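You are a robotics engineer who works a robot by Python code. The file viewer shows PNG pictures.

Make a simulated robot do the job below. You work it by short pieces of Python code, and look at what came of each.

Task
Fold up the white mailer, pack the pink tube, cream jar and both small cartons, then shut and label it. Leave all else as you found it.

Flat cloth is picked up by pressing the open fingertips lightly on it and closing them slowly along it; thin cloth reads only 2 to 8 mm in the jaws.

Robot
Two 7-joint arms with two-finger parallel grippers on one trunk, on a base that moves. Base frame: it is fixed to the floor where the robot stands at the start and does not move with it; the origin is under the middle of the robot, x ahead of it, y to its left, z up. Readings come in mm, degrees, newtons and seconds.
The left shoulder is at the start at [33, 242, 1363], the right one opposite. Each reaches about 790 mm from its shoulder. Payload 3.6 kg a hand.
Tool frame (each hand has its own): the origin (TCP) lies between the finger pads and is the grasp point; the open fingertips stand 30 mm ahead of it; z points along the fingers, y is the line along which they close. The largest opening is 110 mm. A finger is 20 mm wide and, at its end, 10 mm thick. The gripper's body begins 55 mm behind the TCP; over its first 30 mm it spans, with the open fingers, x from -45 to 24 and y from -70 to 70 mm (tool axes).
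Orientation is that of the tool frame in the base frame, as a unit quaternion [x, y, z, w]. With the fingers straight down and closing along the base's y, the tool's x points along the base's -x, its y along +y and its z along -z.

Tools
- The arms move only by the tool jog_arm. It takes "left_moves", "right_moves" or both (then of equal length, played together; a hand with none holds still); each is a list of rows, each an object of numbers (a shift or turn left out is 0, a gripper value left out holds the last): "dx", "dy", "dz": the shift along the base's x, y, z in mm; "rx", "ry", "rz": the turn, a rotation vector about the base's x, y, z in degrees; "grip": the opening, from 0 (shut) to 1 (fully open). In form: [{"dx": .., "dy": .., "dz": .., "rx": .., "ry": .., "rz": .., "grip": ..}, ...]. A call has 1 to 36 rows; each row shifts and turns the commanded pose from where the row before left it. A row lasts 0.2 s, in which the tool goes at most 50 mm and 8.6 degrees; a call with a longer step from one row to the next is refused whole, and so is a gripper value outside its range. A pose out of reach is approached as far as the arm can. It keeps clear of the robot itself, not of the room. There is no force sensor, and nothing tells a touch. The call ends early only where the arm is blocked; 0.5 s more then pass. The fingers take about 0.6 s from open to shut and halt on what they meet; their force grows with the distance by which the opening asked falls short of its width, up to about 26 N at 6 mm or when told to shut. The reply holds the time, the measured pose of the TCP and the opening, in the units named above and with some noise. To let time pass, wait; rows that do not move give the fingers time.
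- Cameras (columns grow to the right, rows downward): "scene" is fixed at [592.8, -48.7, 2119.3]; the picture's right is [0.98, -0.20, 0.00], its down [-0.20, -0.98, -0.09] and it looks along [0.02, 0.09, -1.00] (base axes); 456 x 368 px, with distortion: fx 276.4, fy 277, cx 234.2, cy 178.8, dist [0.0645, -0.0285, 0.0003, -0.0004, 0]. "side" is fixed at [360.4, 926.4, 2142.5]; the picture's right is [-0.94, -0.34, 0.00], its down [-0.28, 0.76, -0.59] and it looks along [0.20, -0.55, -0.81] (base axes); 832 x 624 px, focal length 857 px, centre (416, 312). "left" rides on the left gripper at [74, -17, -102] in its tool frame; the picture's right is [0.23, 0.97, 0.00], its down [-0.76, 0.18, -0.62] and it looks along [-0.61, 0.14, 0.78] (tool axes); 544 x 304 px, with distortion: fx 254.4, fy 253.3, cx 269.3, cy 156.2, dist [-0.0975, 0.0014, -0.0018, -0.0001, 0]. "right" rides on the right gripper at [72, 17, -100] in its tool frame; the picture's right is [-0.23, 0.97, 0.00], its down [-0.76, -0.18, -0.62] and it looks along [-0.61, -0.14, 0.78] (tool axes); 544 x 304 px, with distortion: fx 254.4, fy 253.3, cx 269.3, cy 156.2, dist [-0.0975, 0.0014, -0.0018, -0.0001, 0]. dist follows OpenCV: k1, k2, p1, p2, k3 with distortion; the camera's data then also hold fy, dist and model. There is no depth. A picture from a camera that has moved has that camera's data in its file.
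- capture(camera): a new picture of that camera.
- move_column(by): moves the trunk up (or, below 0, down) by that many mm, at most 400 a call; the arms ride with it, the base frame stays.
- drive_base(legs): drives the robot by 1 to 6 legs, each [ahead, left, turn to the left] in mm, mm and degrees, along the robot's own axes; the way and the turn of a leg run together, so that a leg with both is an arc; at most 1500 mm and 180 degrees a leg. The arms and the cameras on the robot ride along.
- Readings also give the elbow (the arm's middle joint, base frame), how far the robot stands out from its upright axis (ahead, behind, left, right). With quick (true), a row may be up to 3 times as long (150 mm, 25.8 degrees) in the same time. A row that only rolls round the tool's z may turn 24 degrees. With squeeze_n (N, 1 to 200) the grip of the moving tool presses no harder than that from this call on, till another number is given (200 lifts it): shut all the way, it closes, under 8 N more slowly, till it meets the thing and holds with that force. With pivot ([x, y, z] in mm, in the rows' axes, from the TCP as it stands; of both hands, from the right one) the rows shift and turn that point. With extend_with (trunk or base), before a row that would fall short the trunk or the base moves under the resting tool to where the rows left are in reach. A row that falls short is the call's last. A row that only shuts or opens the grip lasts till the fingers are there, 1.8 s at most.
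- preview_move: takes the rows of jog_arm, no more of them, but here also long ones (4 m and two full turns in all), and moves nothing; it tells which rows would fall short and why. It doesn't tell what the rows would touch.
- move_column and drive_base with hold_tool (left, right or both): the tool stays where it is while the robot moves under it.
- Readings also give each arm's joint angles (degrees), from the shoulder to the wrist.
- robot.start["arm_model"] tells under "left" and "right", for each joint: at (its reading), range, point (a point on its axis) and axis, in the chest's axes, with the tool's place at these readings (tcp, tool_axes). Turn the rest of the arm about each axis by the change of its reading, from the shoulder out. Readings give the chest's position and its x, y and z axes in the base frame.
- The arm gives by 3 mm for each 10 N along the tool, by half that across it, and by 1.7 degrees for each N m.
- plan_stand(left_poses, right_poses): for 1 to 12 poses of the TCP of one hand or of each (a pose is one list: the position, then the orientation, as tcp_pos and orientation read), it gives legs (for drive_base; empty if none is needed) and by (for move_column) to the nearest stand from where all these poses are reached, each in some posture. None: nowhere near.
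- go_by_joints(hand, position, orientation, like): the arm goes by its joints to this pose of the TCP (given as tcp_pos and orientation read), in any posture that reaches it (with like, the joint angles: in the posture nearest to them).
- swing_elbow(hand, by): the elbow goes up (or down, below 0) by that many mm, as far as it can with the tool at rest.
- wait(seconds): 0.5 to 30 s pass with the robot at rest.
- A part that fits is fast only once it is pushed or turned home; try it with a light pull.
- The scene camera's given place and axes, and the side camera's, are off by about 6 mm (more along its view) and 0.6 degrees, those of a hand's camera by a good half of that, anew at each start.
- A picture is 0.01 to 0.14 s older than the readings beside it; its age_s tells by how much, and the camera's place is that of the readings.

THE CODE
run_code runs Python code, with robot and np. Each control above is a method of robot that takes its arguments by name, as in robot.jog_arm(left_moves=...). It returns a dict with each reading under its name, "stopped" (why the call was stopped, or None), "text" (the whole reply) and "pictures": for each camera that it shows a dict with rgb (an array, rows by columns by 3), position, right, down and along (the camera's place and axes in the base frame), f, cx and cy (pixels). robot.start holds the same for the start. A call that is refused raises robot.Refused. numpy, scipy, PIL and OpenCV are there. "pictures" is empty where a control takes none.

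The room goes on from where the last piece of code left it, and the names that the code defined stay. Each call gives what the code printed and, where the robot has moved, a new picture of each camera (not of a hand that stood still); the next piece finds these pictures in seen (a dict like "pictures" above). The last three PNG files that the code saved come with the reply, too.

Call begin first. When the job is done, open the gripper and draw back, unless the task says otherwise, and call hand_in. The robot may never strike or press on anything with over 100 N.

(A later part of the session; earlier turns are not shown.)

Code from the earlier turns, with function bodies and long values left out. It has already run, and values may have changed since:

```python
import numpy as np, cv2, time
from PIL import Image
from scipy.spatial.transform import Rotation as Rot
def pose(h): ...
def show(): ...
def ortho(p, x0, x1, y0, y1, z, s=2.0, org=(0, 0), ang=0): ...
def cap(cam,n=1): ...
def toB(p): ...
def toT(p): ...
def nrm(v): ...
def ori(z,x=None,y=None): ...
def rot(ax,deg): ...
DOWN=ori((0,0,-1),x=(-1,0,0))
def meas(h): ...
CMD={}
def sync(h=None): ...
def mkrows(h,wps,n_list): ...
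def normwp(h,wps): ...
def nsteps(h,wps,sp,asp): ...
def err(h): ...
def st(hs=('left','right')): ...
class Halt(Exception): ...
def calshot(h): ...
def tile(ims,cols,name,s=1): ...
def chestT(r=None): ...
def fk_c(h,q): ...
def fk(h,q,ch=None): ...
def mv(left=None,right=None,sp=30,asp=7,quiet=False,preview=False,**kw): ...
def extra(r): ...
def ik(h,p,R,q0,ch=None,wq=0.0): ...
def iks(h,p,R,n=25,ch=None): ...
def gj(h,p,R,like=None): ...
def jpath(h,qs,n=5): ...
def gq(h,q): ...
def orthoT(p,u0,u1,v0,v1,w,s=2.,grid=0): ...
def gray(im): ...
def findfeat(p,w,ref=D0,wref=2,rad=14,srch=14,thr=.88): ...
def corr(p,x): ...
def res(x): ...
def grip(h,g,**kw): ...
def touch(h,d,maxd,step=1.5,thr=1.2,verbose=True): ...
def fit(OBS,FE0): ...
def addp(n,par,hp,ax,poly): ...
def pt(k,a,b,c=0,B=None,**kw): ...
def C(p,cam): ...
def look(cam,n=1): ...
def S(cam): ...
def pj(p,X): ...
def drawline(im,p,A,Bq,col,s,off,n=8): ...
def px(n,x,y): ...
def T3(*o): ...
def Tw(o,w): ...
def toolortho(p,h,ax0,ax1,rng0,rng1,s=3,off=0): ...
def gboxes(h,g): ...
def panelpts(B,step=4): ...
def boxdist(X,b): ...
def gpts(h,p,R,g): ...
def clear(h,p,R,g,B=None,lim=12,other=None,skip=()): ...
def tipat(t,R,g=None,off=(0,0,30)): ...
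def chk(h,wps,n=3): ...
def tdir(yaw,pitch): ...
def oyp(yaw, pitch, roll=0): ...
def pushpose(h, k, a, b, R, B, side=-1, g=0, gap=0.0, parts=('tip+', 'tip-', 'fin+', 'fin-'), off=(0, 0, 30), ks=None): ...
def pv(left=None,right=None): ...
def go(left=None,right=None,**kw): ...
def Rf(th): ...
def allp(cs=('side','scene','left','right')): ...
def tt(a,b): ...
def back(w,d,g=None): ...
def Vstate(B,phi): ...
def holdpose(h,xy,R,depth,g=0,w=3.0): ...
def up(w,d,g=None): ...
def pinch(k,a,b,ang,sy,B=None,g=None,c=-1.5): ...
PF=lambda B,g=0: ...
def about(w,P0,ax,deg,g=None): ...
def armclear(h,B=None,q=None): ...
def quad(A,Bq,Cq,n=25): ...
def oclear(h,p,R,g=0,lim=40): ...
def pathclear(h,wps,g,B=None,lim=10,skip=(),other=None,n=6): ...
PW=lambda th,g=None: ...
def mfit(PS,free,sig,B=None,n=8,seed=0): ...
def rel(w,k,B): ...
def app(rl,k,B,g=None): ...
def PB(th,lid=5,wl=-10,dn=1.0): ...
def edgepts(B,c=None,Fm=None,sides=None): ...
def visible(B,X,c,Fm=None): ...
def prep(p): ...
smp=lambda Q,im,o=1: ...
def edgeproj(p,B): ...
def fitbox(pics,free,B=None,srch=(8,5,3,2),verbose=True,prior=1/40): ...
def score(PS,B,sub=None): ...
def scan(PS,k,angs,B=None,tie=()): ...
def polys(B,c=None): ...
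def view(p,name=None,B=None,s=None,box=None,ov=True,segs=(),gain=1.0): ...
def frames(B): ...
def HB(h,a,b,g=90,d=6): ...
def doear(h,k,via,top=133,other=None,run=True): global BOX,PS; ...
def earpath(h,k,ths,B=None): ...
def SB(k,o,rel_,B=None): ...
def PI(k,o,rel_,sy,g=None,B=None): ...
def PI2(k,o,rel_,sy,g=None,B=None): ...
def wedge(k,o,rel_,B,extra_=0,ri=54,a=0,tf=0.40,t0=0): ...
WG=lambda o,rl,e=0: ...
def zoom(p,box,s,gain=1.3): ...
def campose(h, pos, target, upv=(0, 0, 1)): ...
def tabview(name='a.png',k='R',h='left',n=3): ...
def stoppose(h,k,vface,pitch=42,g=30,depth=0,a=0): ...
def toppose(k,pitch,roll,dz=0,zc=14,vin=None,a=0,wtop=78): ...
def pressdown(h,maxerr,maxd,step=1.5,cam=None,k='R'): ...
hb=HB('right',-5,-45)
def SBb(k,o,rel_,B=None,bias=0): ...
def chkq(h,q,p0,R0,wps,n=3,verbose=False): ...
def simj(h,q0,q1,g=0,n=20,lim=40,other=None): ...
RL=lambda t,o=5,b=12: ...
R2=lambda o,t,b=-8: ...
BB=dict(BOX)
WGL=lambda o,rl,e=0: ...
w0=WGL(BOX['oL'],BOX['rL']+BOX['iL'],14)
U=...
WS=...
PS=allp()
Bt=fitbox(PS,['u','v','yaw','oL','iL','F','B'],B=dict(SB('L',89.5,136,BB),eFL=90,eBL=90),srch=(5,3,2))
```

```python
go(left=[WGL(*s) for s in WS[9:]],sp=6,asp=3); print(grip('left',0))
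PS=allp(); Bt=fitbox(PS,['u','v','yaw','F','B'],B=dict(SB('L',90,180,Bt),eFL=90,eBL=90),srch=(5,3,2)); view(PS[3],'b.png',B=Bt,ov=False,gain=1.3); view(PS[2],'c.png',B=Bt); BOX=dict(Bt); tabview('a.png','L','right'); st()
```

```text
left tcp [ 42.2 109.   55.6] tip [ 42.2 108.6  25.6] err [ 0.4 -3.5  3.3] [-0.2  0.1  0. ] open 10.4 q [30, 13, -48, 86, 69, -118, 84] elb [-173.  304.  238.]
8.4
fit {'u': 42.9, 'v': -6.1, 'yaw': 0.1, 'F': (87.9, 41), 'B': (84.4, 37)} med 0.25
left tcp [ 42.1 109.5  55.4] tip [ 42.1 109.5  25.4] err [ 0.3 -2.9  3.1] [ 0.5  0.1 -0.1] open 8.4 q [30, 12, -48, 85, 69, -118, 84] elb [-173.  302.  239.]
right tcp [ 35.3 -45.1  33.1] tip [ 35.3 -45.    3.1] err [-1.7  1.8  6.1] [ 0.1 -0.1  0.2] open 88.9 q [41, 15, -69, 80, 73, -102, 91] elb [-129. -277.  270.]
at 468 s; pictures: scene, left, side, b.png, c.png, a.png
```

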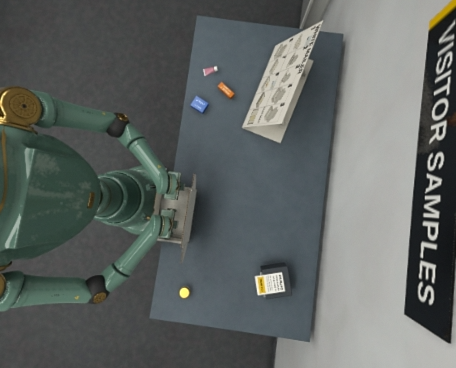

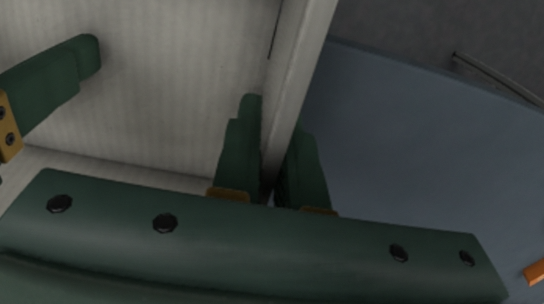

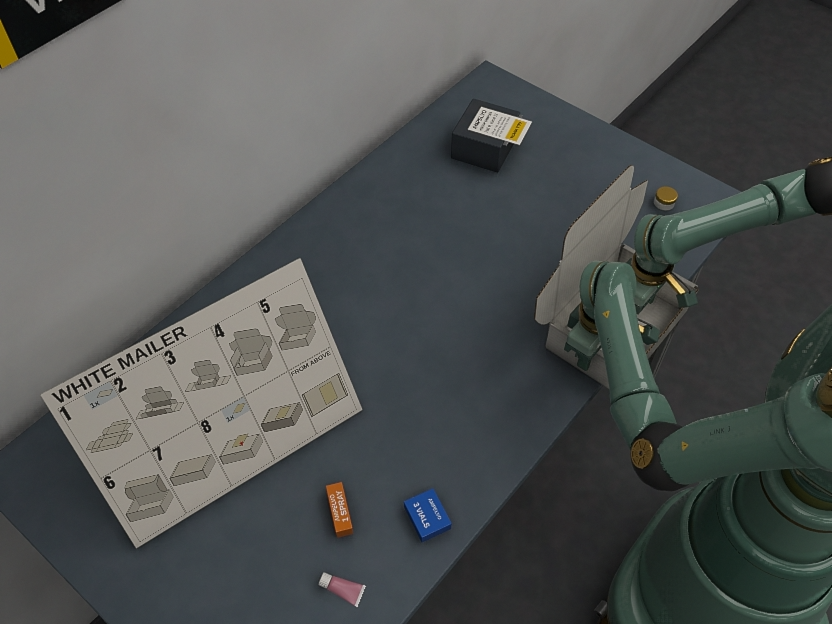

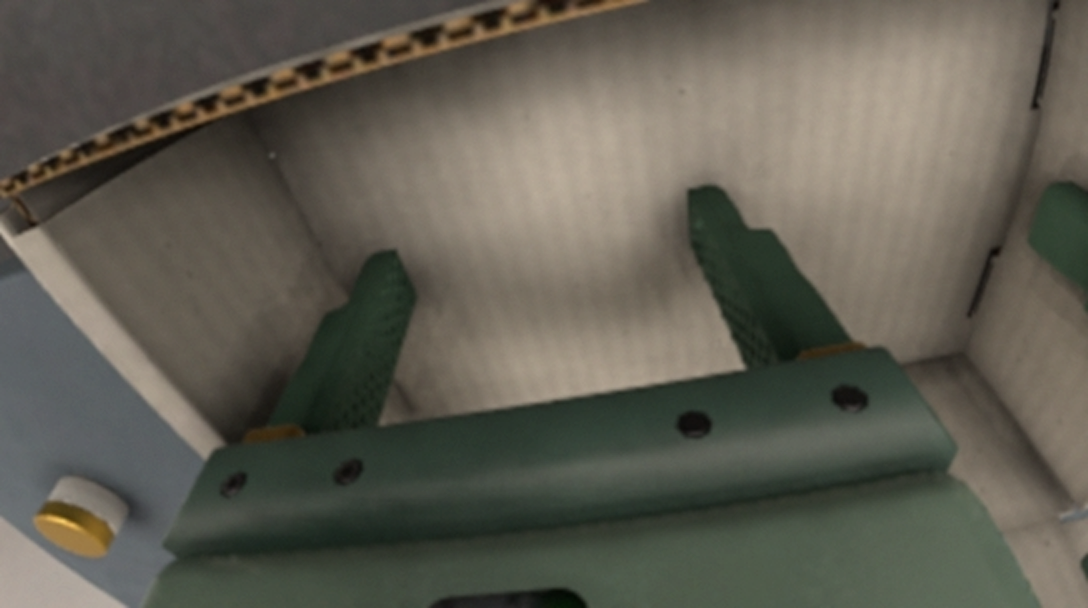

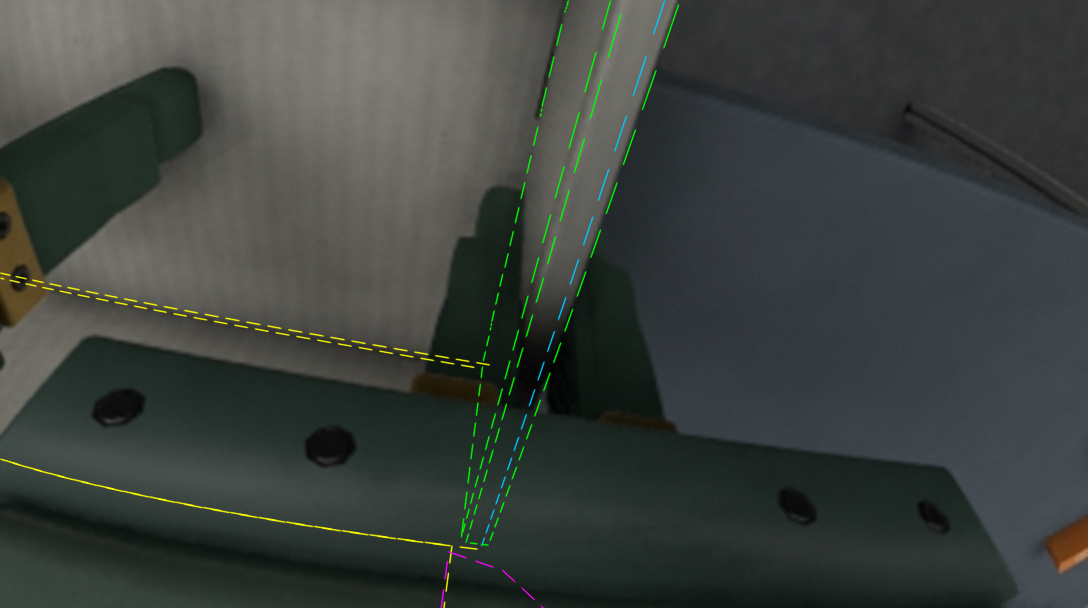

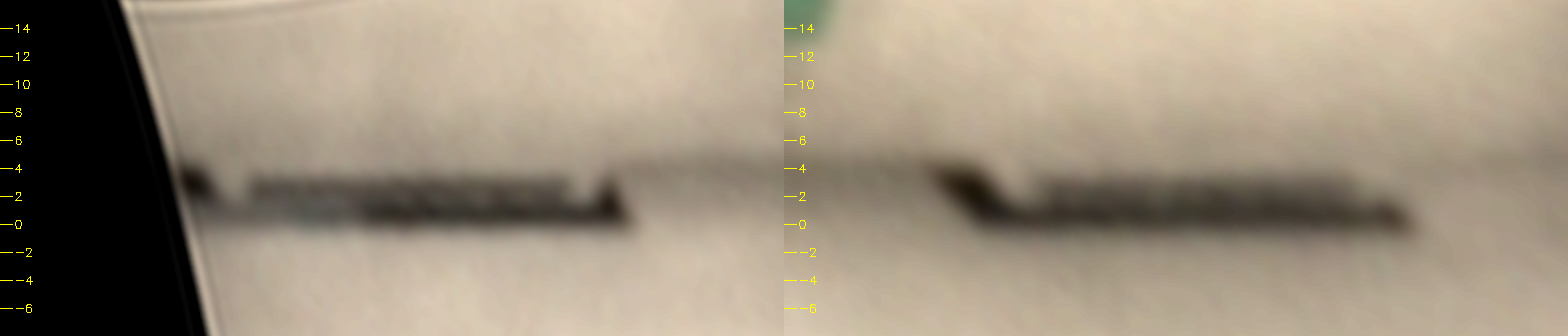

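```python
pl,Rl=meas('left'); mv(left=[(np.array([pl[0],pl[1]+0.3,pl[2]-1.5]),CMD['left'][1])],sp=3)
oth=(*meas('left'),8.4)
W1=[(hb[0]+[0,0,15],hb[1],90),(hb[0]+[0,-5,40],hb[1],30),(hb[0]+[0,-20,140],hb[1],30)]
vf=meas('left')[0][1]-4.7; dv=vf-109.9
W2=[tipat((30,-140,140),oyp(45,80),30),tipat((43,-120,130),oyp(90,50),30),tipat((43,10+dv,125),oyp(90,50)),tipat((43,62+dv,70),oyp(90,46)),tipat((43,76+dv,30),oyp(90,44)),tipat((43,78+dv,17),oyp(90,42)),stoppose('right','L',vf-15,38,30,-4),stoppose('right','L',vf-3,38,30,-2)]
print(vf,pathclear('right',W1+W2,90,lim=8,other=oth)); chk('right',W1+W2); print(pv(right=W1+W2))
```

```text
left tcp [ 41.6 109.4  53.9] tip [ 41.6 109.5  23.9] err [-0.5 -0.4  0. ] [ 0.6  0.1 -0.1] open 8.4 q [30, 12, -48, 85, 69, -118, 85] elb [-172.  304.  238.]
104.71592087922357 [(-2.0, 'tip+', 'base'), (-2.0, 'tip-', 'base'), (-0.5, 'tip+', 'TABLE'), (-0.5, 'tip-', 'TABLE'), (3.7, 'tip+', 'iL'), (3.7, 'tip-', 'iL'), (4.2, 'tip+', 'O:tip-'), (4.4, 'cam', 'iR'), (4.4, 'cam', 'rR'), (5.4, 'mot', 'O:body'), (6.3, 'tip-', 'O:tip-'), (7.5, 'tip-', 'eBL'), (7.7, 'tip+', 'eFL'), (13.0, 'tip+', 'O:tip+'), (13.4, 'tip+', 'O:body'), (13.4, 'tip-', 'O:body'), (13.8, 'fin+', 'O:body'), (13.8, 'fin-', 'O:body'), (13.8, 'tip-', 'O:tip+'), (17.6, 'fin+', 'O:tip-'), (18.2, 'fin-', 'O:tip-'), (19.2, 'tip+', 'O:fin-'), (19.9, 'tip-', 'O:fin-')]
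[ 37. -47.  42.] e 0.0 [42, 15, -69, 82, 75, -104, 92] marg 38 elb [-126. -283.  272.]
[ 37. -52.  67.] e 0.0 [44, 17, -68, 87, 79, -109, 96] marg 40 elb [-121. -293.  279.]
[ 37. -67. 167.] e 0.0 [53, 23, -67, 101, 99, -125, 112] marg 39 elb [ -94. -323.  321.]
[  26. -144.  170.] e 0.0 [40, 39, -55, 116, 89, -114, 53] marg 28 elb [-157. -403.  309.]
[  43. -139.  153.] e 0.0 [28, 41, -38, 101, 105, -86, -32] marg 43 elb [-202. -416.  287.]
[ 43. -14. 148.] e 0.0 [33, 24, -47, 98, 91, -85, -20] marg 46 elb [-164. -336.  260.]
[43. 36. 92.] e 0.0 [29, 15, -47, 85, 84, -76, -32] marg 38 elb [-175. -286.  236.]
[43. 49. 51.] e 0.0 [27, 11, -46, 75, 84, -69, -43] marg 34 elb [-182. -264.  229.]
[43. 51. 37.] e 0.0 [26, 9, -45, 71, 86, -67, -49] marg 32 elb [-186. -257.  226.]
[43. 60. 33.] e 0.0 [26, 8, -44, 67, 89, -65, -56] marg 31 elb [-188. -248.  224.]
[43. 72. 31.] e 0.0 [26, 6, -44, 65, 88, -65, -56] marg 29 elb [-186. -238.  224.]
every row is in reach
at 469 s; pictures: scene, side
```

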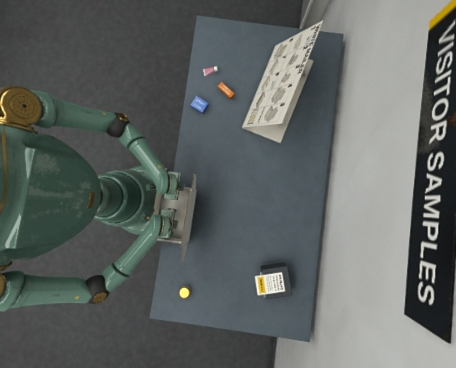

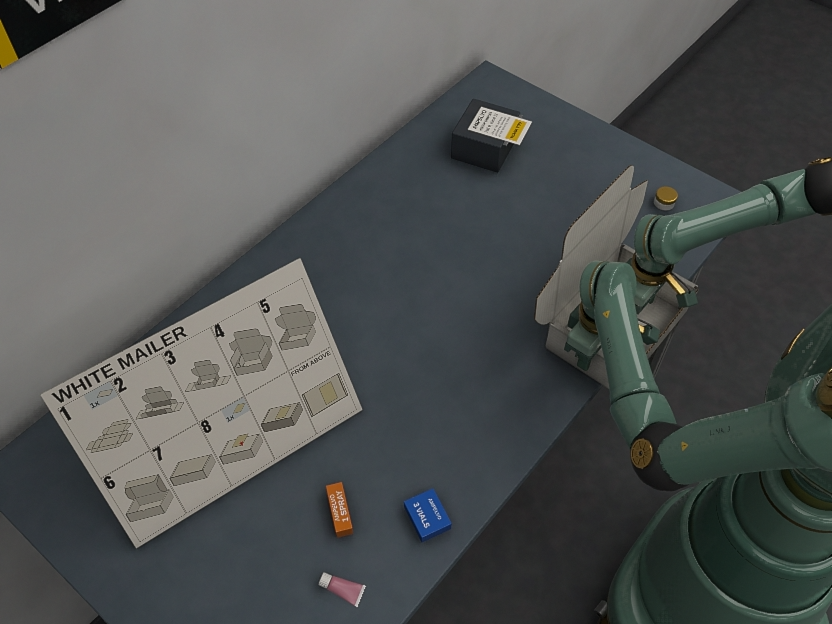

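```python
def segclear(h,wps,g,other=None,lim=14,n=8,B=None,skip=()):
    for A,Bq in zip(wps[:-1],wps[1:]):
        worst={}
        for s in np.linspace(0,1,n+1)[1:]:
            pp=A[0]+(Bq[0]-A[0])*s; RR=Rot.from_rotvec((Bq[1]*A[1].inv()).as_rotvec()*s)*A[1]
            for d,a,b in clear(h,pp,RR,g,B,lim,other,skip): worst[(a.rstrip('+-'),b.rstrip('+-'))]=min(d,worst.get((a.rstrip('+-'),b.rstrip('+-')),99))
        print((Bq[0]+Bq[1].apply([0,0,30])).round(),sorted((d,)+k for k,d in worst.items() if d<lim))
W2=[tipat((30,-140,140),oyp(45,80),30),tipat((43,-120,135),oyp(90,52),30),tipat((43,8,120),oyp(90,52)),tipat((43,36,85),oyp(90,52)),tipat((43,60,52),oyp(90,50)),tipat((43,74,28),oyp(90,45)),tipat((43,78,17),oyp(90,42)),stoppose('right','L',vf-15,38,30,-4,a=-1.2),stoppose('right','L',vf-3,38,30,-2,a=-1.2)]
segclear('right',W2,30,oth,lim=16)
```

```text
[  43. -120.  135.] []
[ 43.   8. 120.] []
[43. 36. 85.] []
[43. 60. 52.] [(15.0, 'mot', 'O:body')]
[43. 74. 28.] [(8.6, 'cam', 'iR'), (8.6, 'cam', 'rR'), (9.4, 'mot', 'O:body'), (12.4, 'cam', 'eFR'), (14.6, 'tip', 'O:tip'), (15.0, 'cam', 'oR')]
[43. 78. 17.] [(8.1, 'tip', 'base'), (9.5, 'mot', 'O:body'), (9.6, 'tip', 'TABLE'), (10.0, 'cam', 'iR'), (11.1, 'tip', 'O:tip'), (12.3, 'cam', 'rR'), (12.6, 'cam', 'eFR'), (15.8, 'cam', 'eBR')]
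[42. 84. 15.] [(5.7, 'tip', 'base'), (7.0, 'tip', 'TABLE'), (7.5, 'tip', 'O:tip'), (10.5, 'mot', 'O:body'), (12.0, 'cam', 'iR'), (13.1, 'cam', 'base'), (14.4, 'cam', 'eFR'), (14.6, 'cam', 'TABLE'), (15.7, 'tip', 'iL')]
[42. 96. 13.] [(3.7, 'tip', 'iL'), (3.8, 'tip', 'base'), (5.0, 'tip', 'TABLE'), (5.1, 'tip', 'O:tip'), (5.4, 'mot', 'O:body'), (7.5, 'tip', 'eBL'), (7.7, 'tip', 'eFL'), (10.3, 'tip', 'oL'), (11.1, 'cam', 'base'), (12.6, 'cam', 'TABLE')]
at 469 s; pictures: none, as the robot has not moved
```

```python
go(right=W1,sp=15); go(right=W2[:3],sp=20); go(right=W2[3:],sp=8,asp=3)
PS=allp(); view(PS[3],'b.png',ov=False,gain=1.4); view(PS[2],'c.png',ov=False); tabview('a.png','L','right'); st()
```

```text
right tcp [ 35.3 -66.5 168. ] tip [ 35.4 -66.5 138. ] err [-1.7  0.3  1. ] [ 0.  -0.1  0.2] open 30.3 q [53, 23, -68, 101, 99, -125, 112] elb [ -91. -323.  324.]
right tcp [ 41.7  -9.7 146. ] tip [ 41.6   8.8 122.4] err [-1.3  0.7  2.4] [ 0.2 -0.   0.2] open 30.3 q [33, 23, -47, 98, 89, -87, -18] elb [-163. -328.  257.]
right tcp [40.7 73.2 32.5] tip [40.7 96.9 14. ] err [-0.8  1.4  1.2] [-0.  -0.2  0.3] open 30.3 q [26, 6, -44, 66, 88, -64, -56] elb [-190. -240.  224.]
left tcp [ 42.  109.6  53.6] tip [ 41.9 109.2  23.6] err [-0.1 -0.2 -0.3] [-0.1  0.2 -0.1] open 8.3 q [30, 13, -48, 86, 69, -118, 84] elb [-173.  302.  239.]
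right tcp [40.7 73.2 32.5] tip [40.7 96.9 14. ] err [-0.8  1.4  1.2] [-0.  -0.2  0.3] open 30.3 q [26, 6, -44, 66, 88, -64, -56] elb [-190. -240.  224.]
at 481 s; pictures: scene, right, side, b.png, c.png, a.png
```

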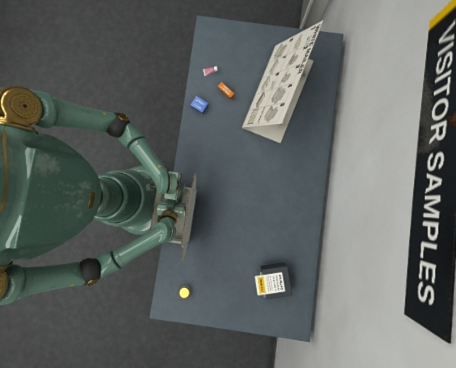

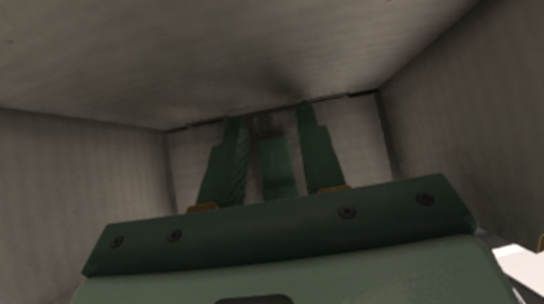

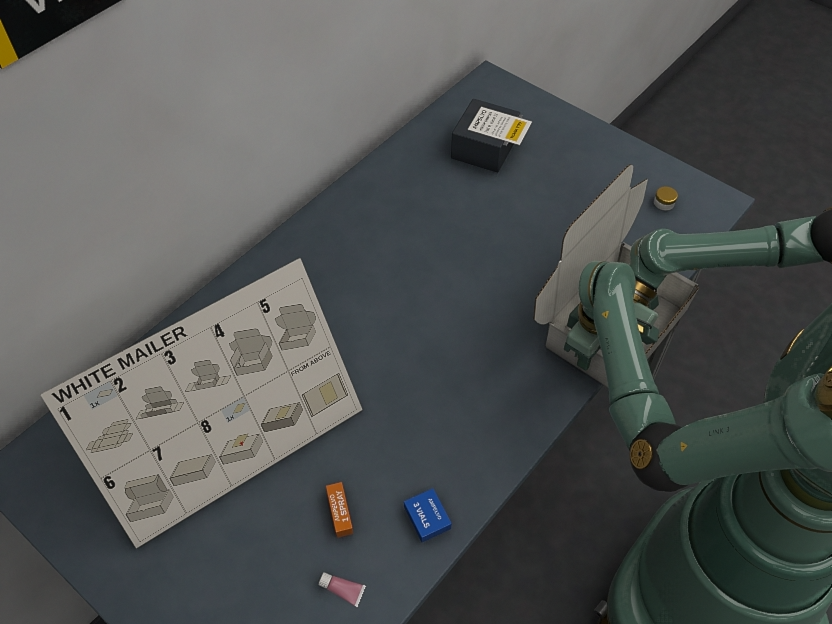

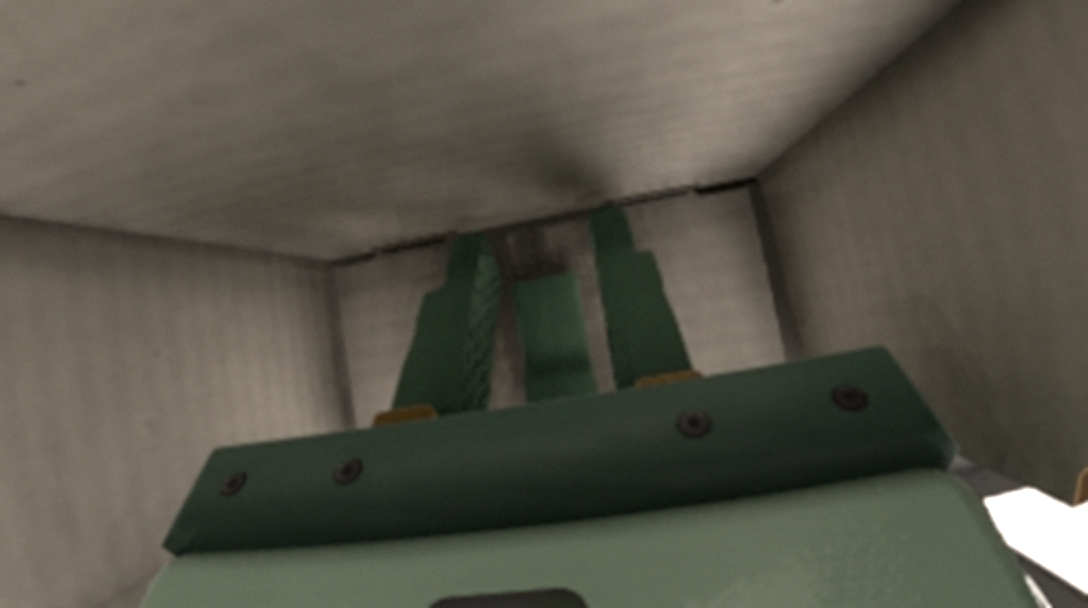

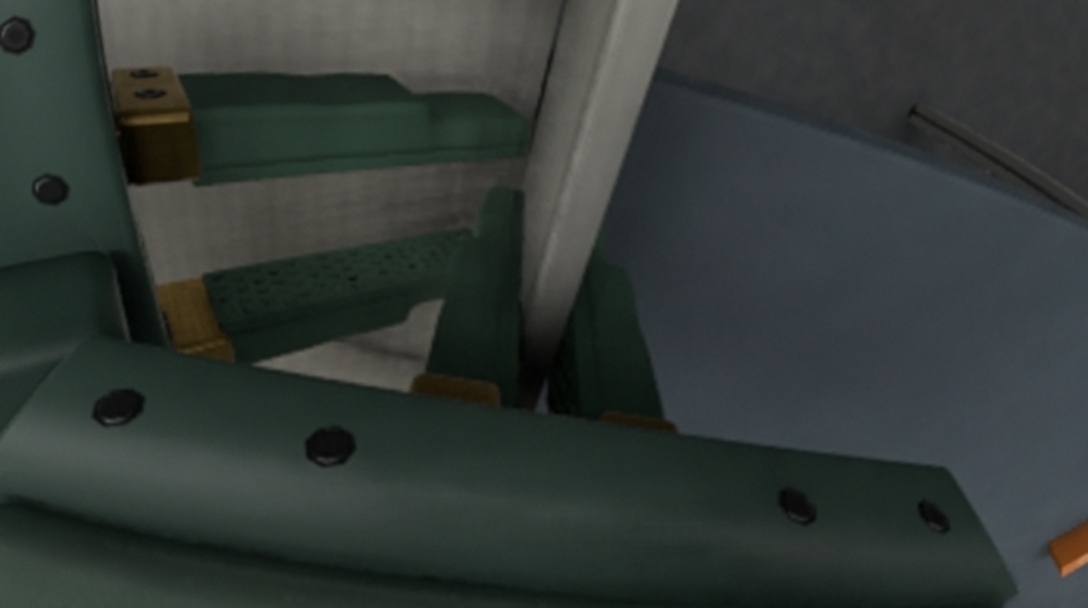

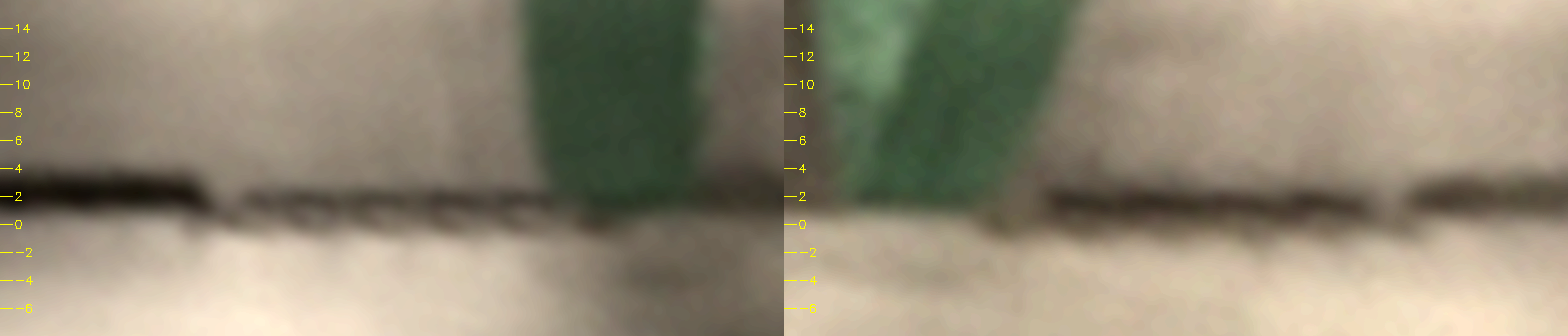

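```python
p0,R0=CMD['right']
for i in range(1,6):
    mv(right=[(p0+[0,i,-1],R0)],quiet=True,sp=3); pm,Rm=meas('right'); t=pm+Rm.apply([0,0,30]); print(i,t.round(1),err('right')[0].round(1),meas('left')[0].round(1))
    if t[1]>98.5: break
tabview('a.png','L','right'); view(look('left'),'c.png',ov=False)
```

```text
1 [40.4 95.6 13.8] [-1.1 -0.9  2. ] [ 42.  109.6  53.6]
2 [40.7 98.7 14. ] [-0.7  1.2  2.2] [ 42.1 109.7  53.6]
at 482 s; pictures: scene, side, a.png, c.png
```

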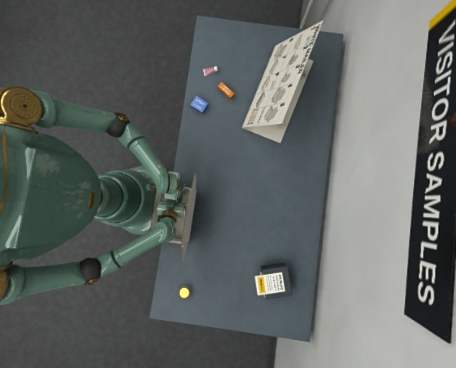

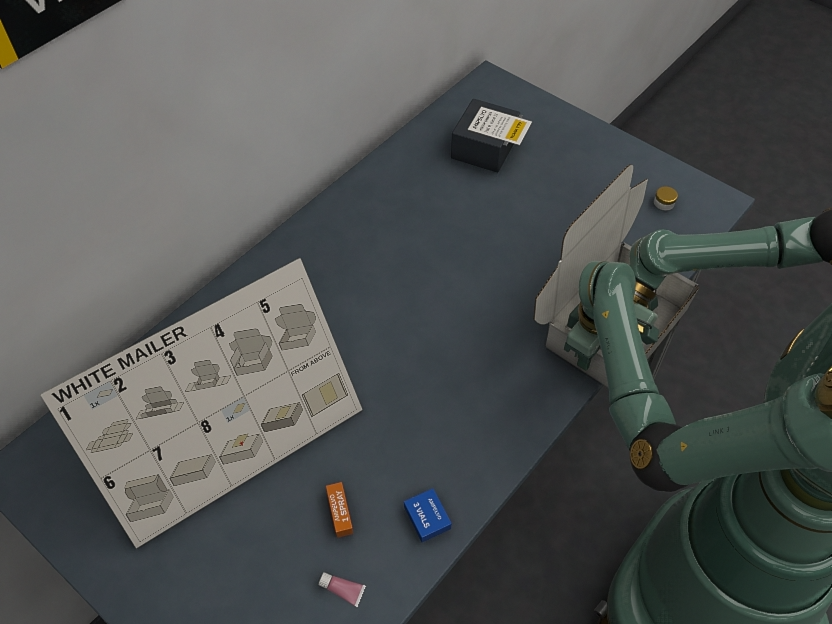

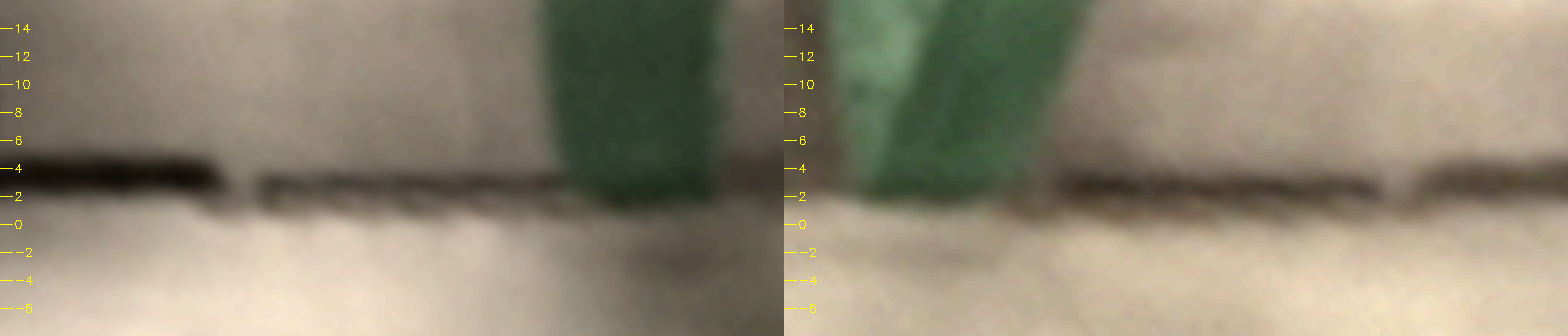

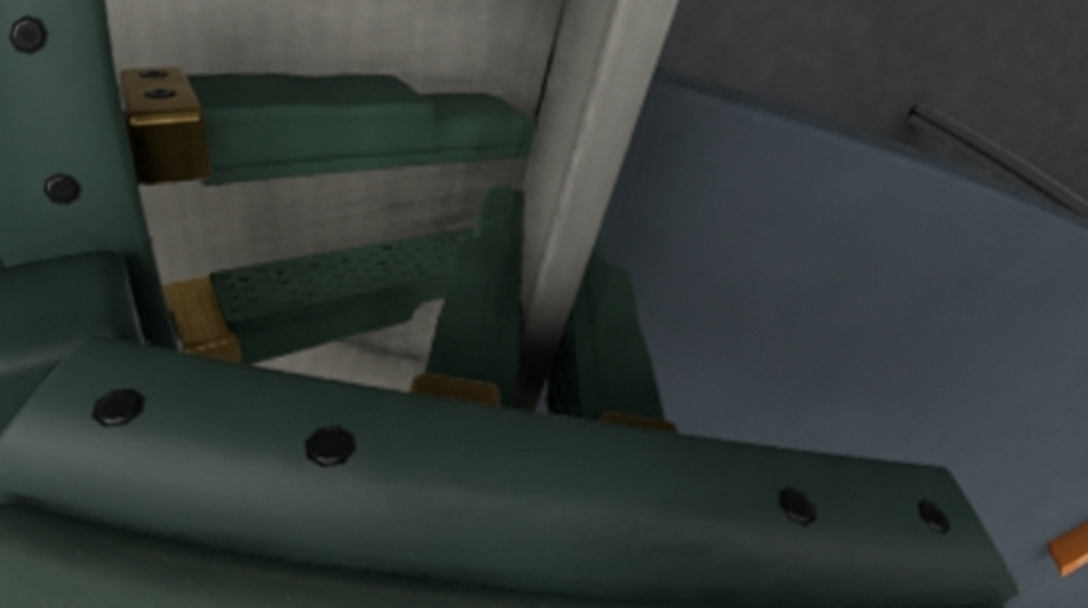

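```python
p0,R0=CMD['right']; v0=meas('left')[0][1]
for i in range(1,6):
    mv(right=[(p0+[0,i*.8,-1.2],R0)],quiet=True,sp=3); pm,Rm=meas('right'); t=pm+Rm.apply([0,0,30]); print(i,t.round(1),err('right')[0].round(1),meas('left')[0].round(2))
    if meas('left')[0][1]-v0>0.3: break
p0,R0=CMD['right']
mv(right=[(p0+[0,-.5,-5.0],R0)],sp=3); st()
tabview('a.png','L','right'); view(look('left'),'c.png',ov=False)
```

```text
1 [38.9 97.8 13. ] [-2.6 -0.4  2.5] [ 42.5 109.2  53.3]
2 [39.  98.  12.7] [-2.5 -1.1  2.2] [ 42.5 109.2  53.3]
3 [40.1 98.6 13.6] [-1.3 -1.2  3.1] [ 42.8 109.6  53.4]
4 [40.4 99.  13.4] [-1.1 -1.6  2.9] [ 42.1 111.   53.5]
right tcp [40.2 76.6 28.6] tip [ 40.1 100.3  10.2] err [-1.4  0.1  4.5] [ 0.2 -0.2  0.2] open 30.4 q [26, 5, -44, 65, 88, -64, -57] elb [-187. -237.  225.]
left tcp [ 42.  111.   53.5] tip [ 41.9 111.   23.5] err [-0.1  1.2 -0.4] [0.5 0.1 0. ] open 8.4 q [30, 12, -48, 85, 69, -118, 85] elb [-175.  304.  240.]
right tcp [40.2 76.6 28.6] tip [ 40.1 100.3  10.2] err [-1.4  0.1  4.5] [ 0.2 -0.2  0.2] open 30.4 q [26, 5, -44, 65, 88, -64, -57] elb [-187. -237.  225.]
at 485 s; pictures: scene, right, side, a.png, c.png
```

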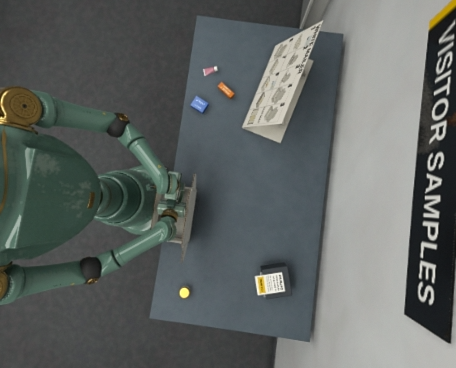

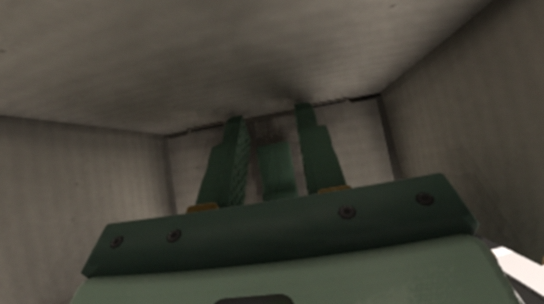

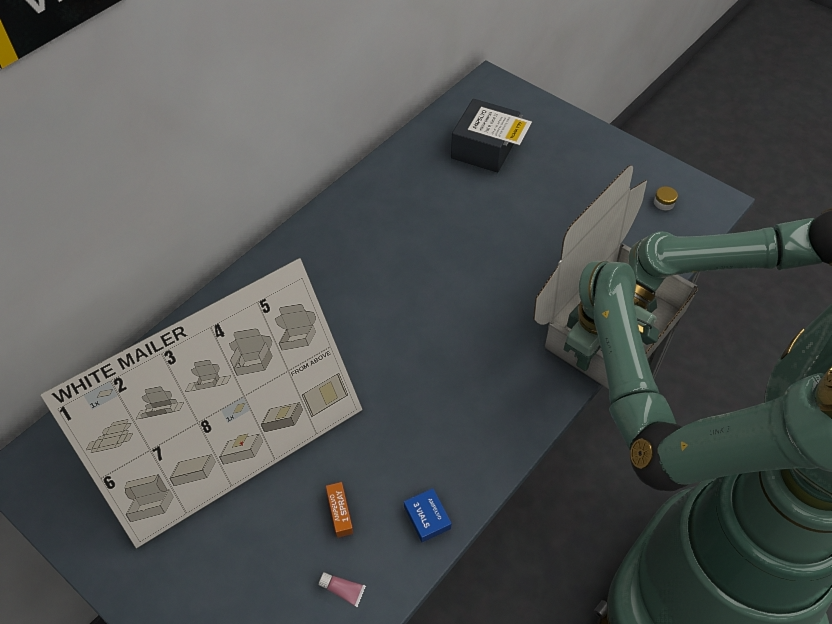

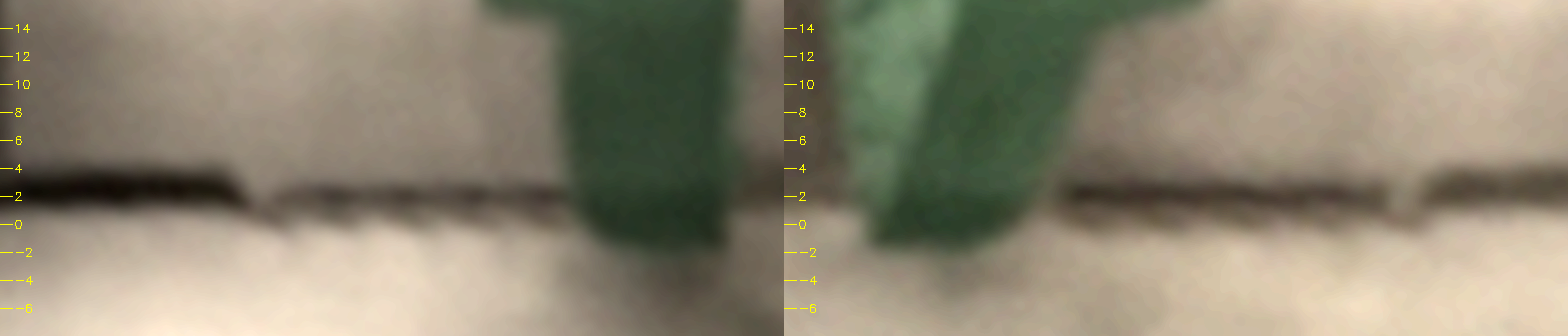

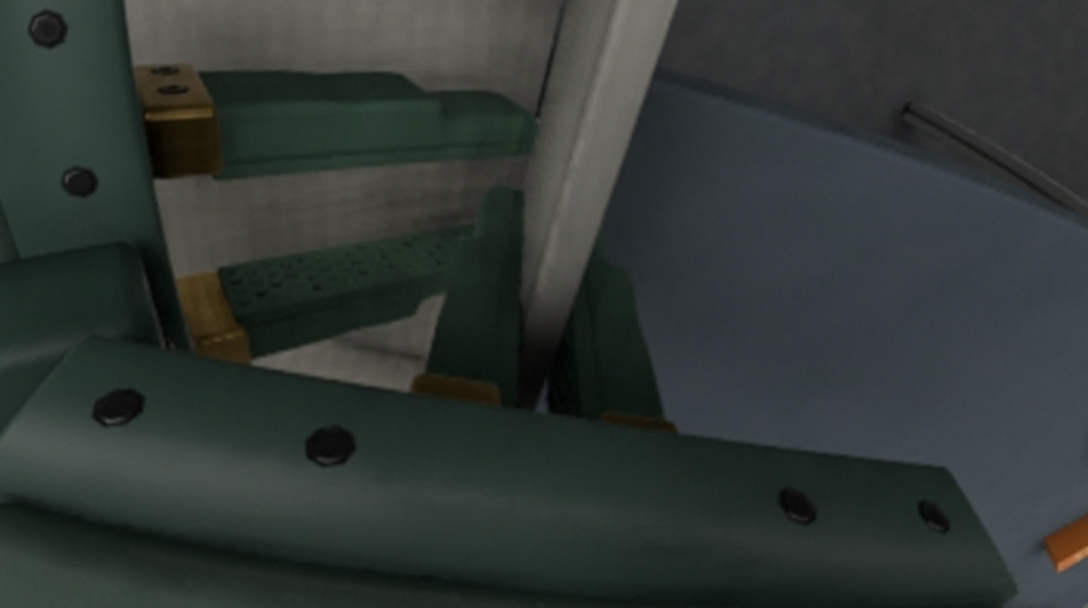

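```python
p0,R0=CMD['right']; mv(right=[(p0+[0,0,-1.3],R0)],sp=3,quiet=True)
pl,Rl=meas('left'); mv(left=[(pl+[0,0,0.3],CMD['left'][1])],sp=3,quiet=True)
for g in (10,14,19): grip('left',g)
pl=CMD['left'][0]; vin=pl[1]-3.7
go(left=[(pl+[0,1,74],DOWN,19)],sp=15)
W=[(pl+[0,30,97],oyp(-90,90),0),(pl+[0,30,82],oyp(-90,60,0),0),toppose('L',25,0,25,vin=vin),toppose('L',25,0,6,vin=vin)]
print(pathclear('left',W,0,lim=15,other=(*meas('right'),30))); chk('left',W)
go(left=W,sp=20,asp=7)
PS=allp(); view(PS[0],'a.png',ov=False); view(PS[2],'b.png',ov=True); tabview('c.png','L','right'); st()
```

```text
left tcp [ 42.4 112.3 128.7] tip [ 42.5 112.2  98.7] err [0.3 0.4 0.9] [-0.2 -0.3  0.3] open 18.7 q [34, 14, -46, 96, 86, -138, 101] elb [-157.  313.  255.]
[(6.2, 'tip+', 'iL'), (6.2, 'tip+', 'rL'), (6.2, 'tip-', 'iL'), (6.2, 'tip-', 'rL'), (8.9, 'tip+', 'oL'), (8.9, 'tip-', 'oL')]
[ 42. 141. 151.] e 0.0 [36, 19, -46, 101, 94, -142, 15] marg 22 elb [-152.  342.  265.]
[ 42. 141. 136.] e 0.0 [21, 19, -23, 100, 92, -116, -19] marg 42 elb [-215.  348.  229.]
[ 43. 116. 118.] e 0.0 [14, 11, -9, 83, 110, -103, -52] marg 34 elb [-246.  314.  209.]
[ 43. 116.  99.] e 0.0 [14, 10, -8, 79, 109, -103, -56] marg 33 elb [-245.  308.  208.]
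left tcp [ 43.7 114.4  99.3] tip [43.6 87.2 86.7] err [ 0.9 -1.3  0.3] [-0.2 -0.1 -0.4] open 0.0 q [15, 12, -10, 79, 110, -101, -56] elb [-243.  318.  207.]
left tcp [ 43.7 114.4  99.3] tip [43.6 87.2 86.7] err [ 0.9 -1.3  0.3] [-0.2 -0.1 -0.4] open 0.0 q [15, 12, -10, 79, 110, -101, -56] elb [-243.  318.  207.]
right tcp [40.  76.9 28.5] tip [ 40.1 100.8  10.3] err [-1.5  0.3  5.7] [ 0.6 -0.3  0.1] open 30.4 q [26, 5, -44, 64, 88, -64, -58] elb [-185. -236.  224.]
at 494 s; pictures: scene, left, side, a.png, b.png, c.png
```

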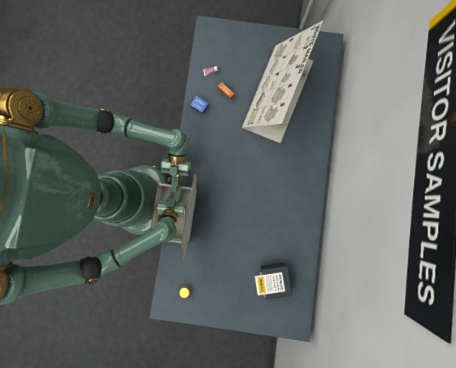

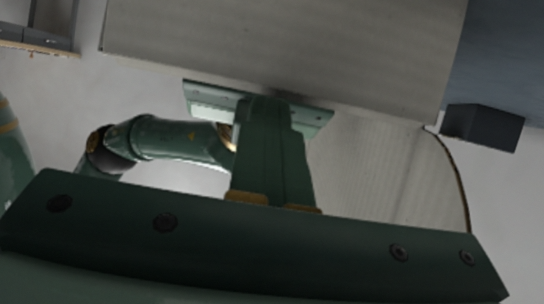

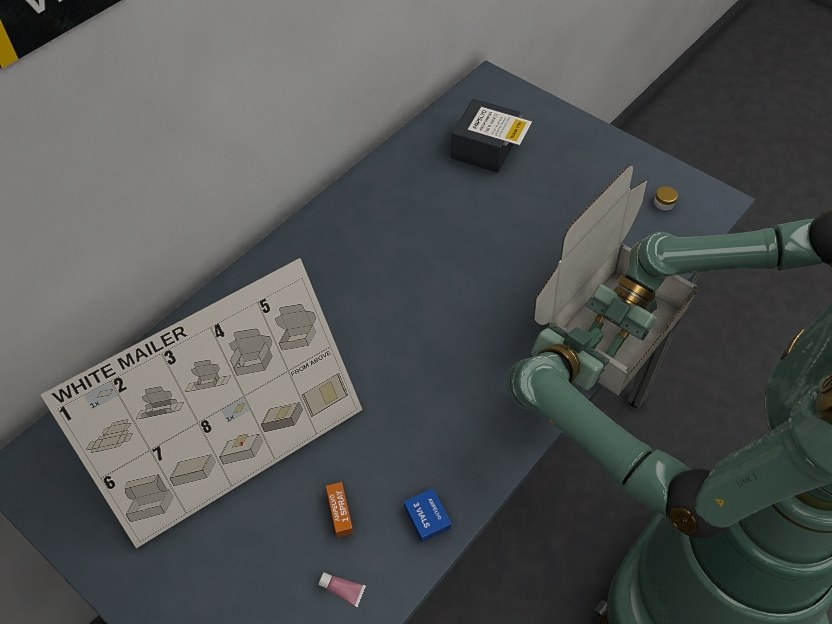

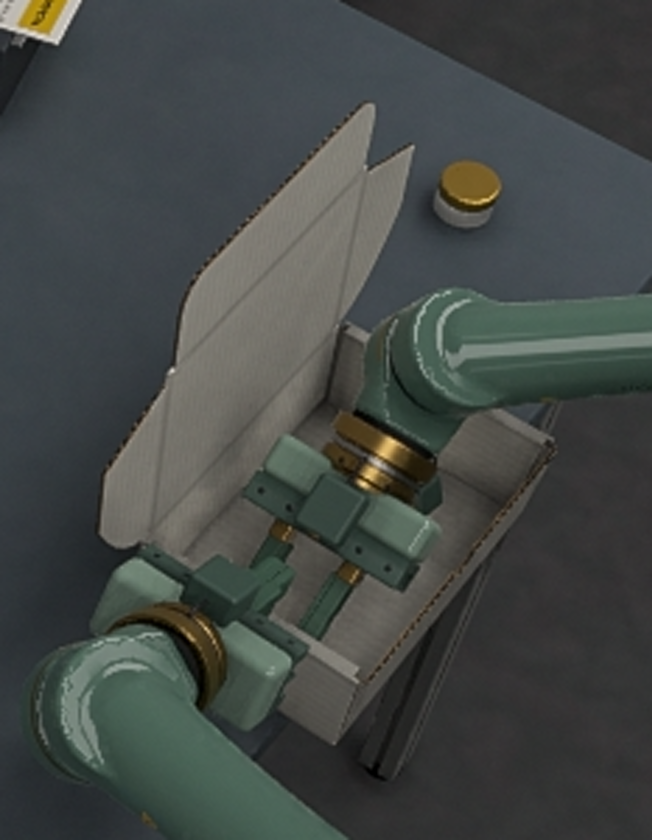

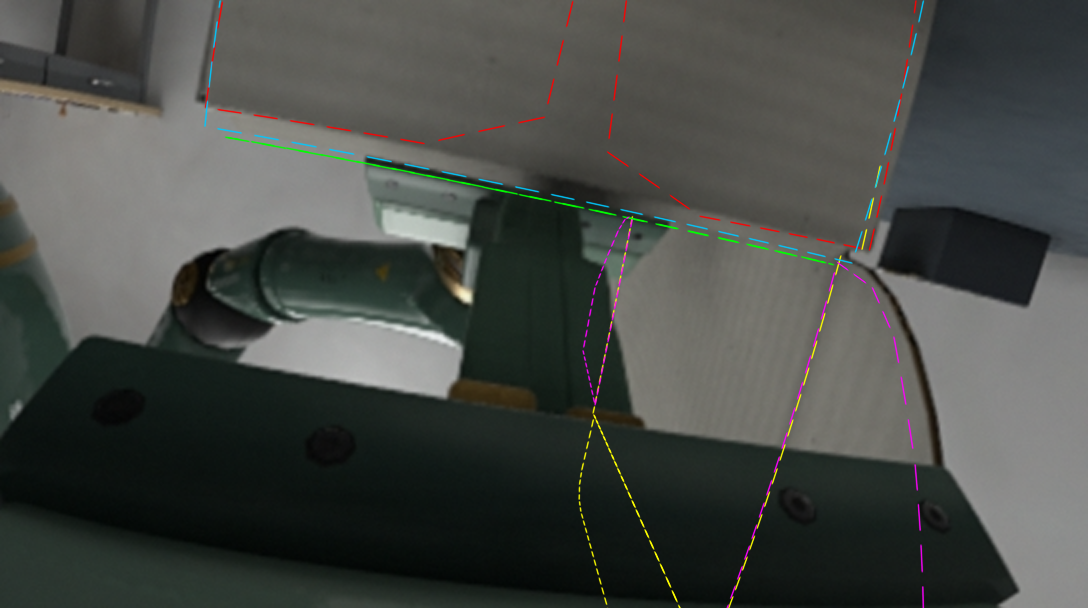

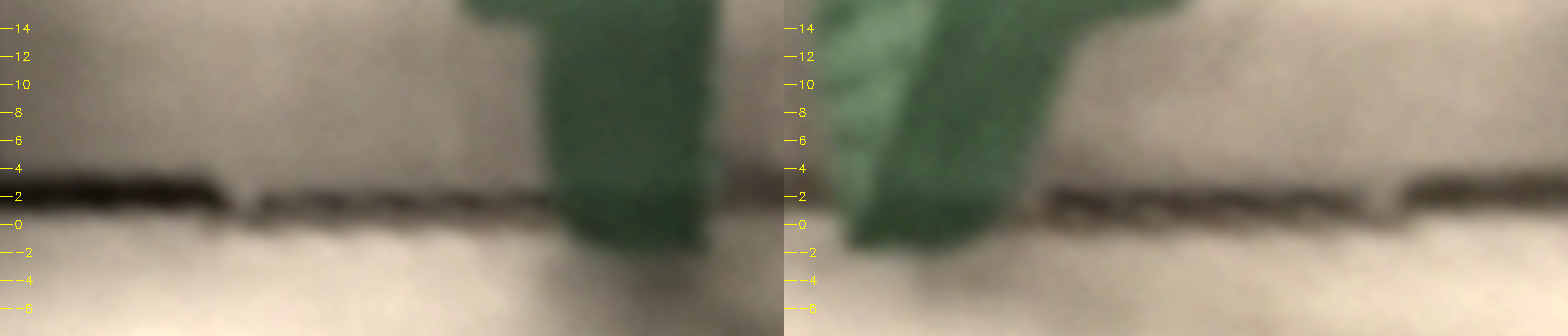

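```python
ims=pressdown('left',7.3,24,1.5,'right','L')
Image.fromarray(np.vstack(ims)).save('a.png'); tabview('b.png','L','right'); st()
```

```text
1 meas [ 43.3 114.8  99.1] err [ 0.4 -0.9  1.6]
2 meas [ 43.2 115.7  97.1] err [0.3 0.  1.1]
3 meas [ 45.  116.1  95.7] err [2.1 0.3 1.2]
4 meas [ 43.8 115.   93.9] err [ 1.  -0.7  0.9]
5 meas [ 42.8 113.9  93.1] err [-0.1 -1.8  1.6]
6 meas [ 42.8 113.4  92.7] err [-0.  -2.3  2.7]
7 meas [ 41.9 113.8  92.9] err [-1.  -2.   4.4]
8 meas [ 41.9 113.4  92.5] err [-1.  -2.3  5.5]
9 meas [ 44.4 114.   91.5] err [ 1.6 -1.7  6. ]
10 meas [ 43.5 112.2  90.5] err [ 0.6 -3.5  6.5]
11 meas [ 43.7 113.3  90.2] err [ 0.9 -2.4  7.7]
left tcp [ 43.7 113.3  90.2] tip [43.8 86.  77.8] err [ 0.9 -2.4  7.7] [-0.5 -0.3 -0.1] open 0.0 q [15, 11, -10, 76, 110, -100, -59] elb [-239.  311.  208.]
right tcp [39.9 76.8 28.4] tip [ 39.9 100.6  10.2] err [-1.6  0.2  5.6] [ 0.6 -0.3  0.2] open 30.4 q [26, 5, -44, 64, 88, -64, -58] elb [-184. -235.  225.]
at 500 s; pictures: scene, left, side, a.png, b.png
```

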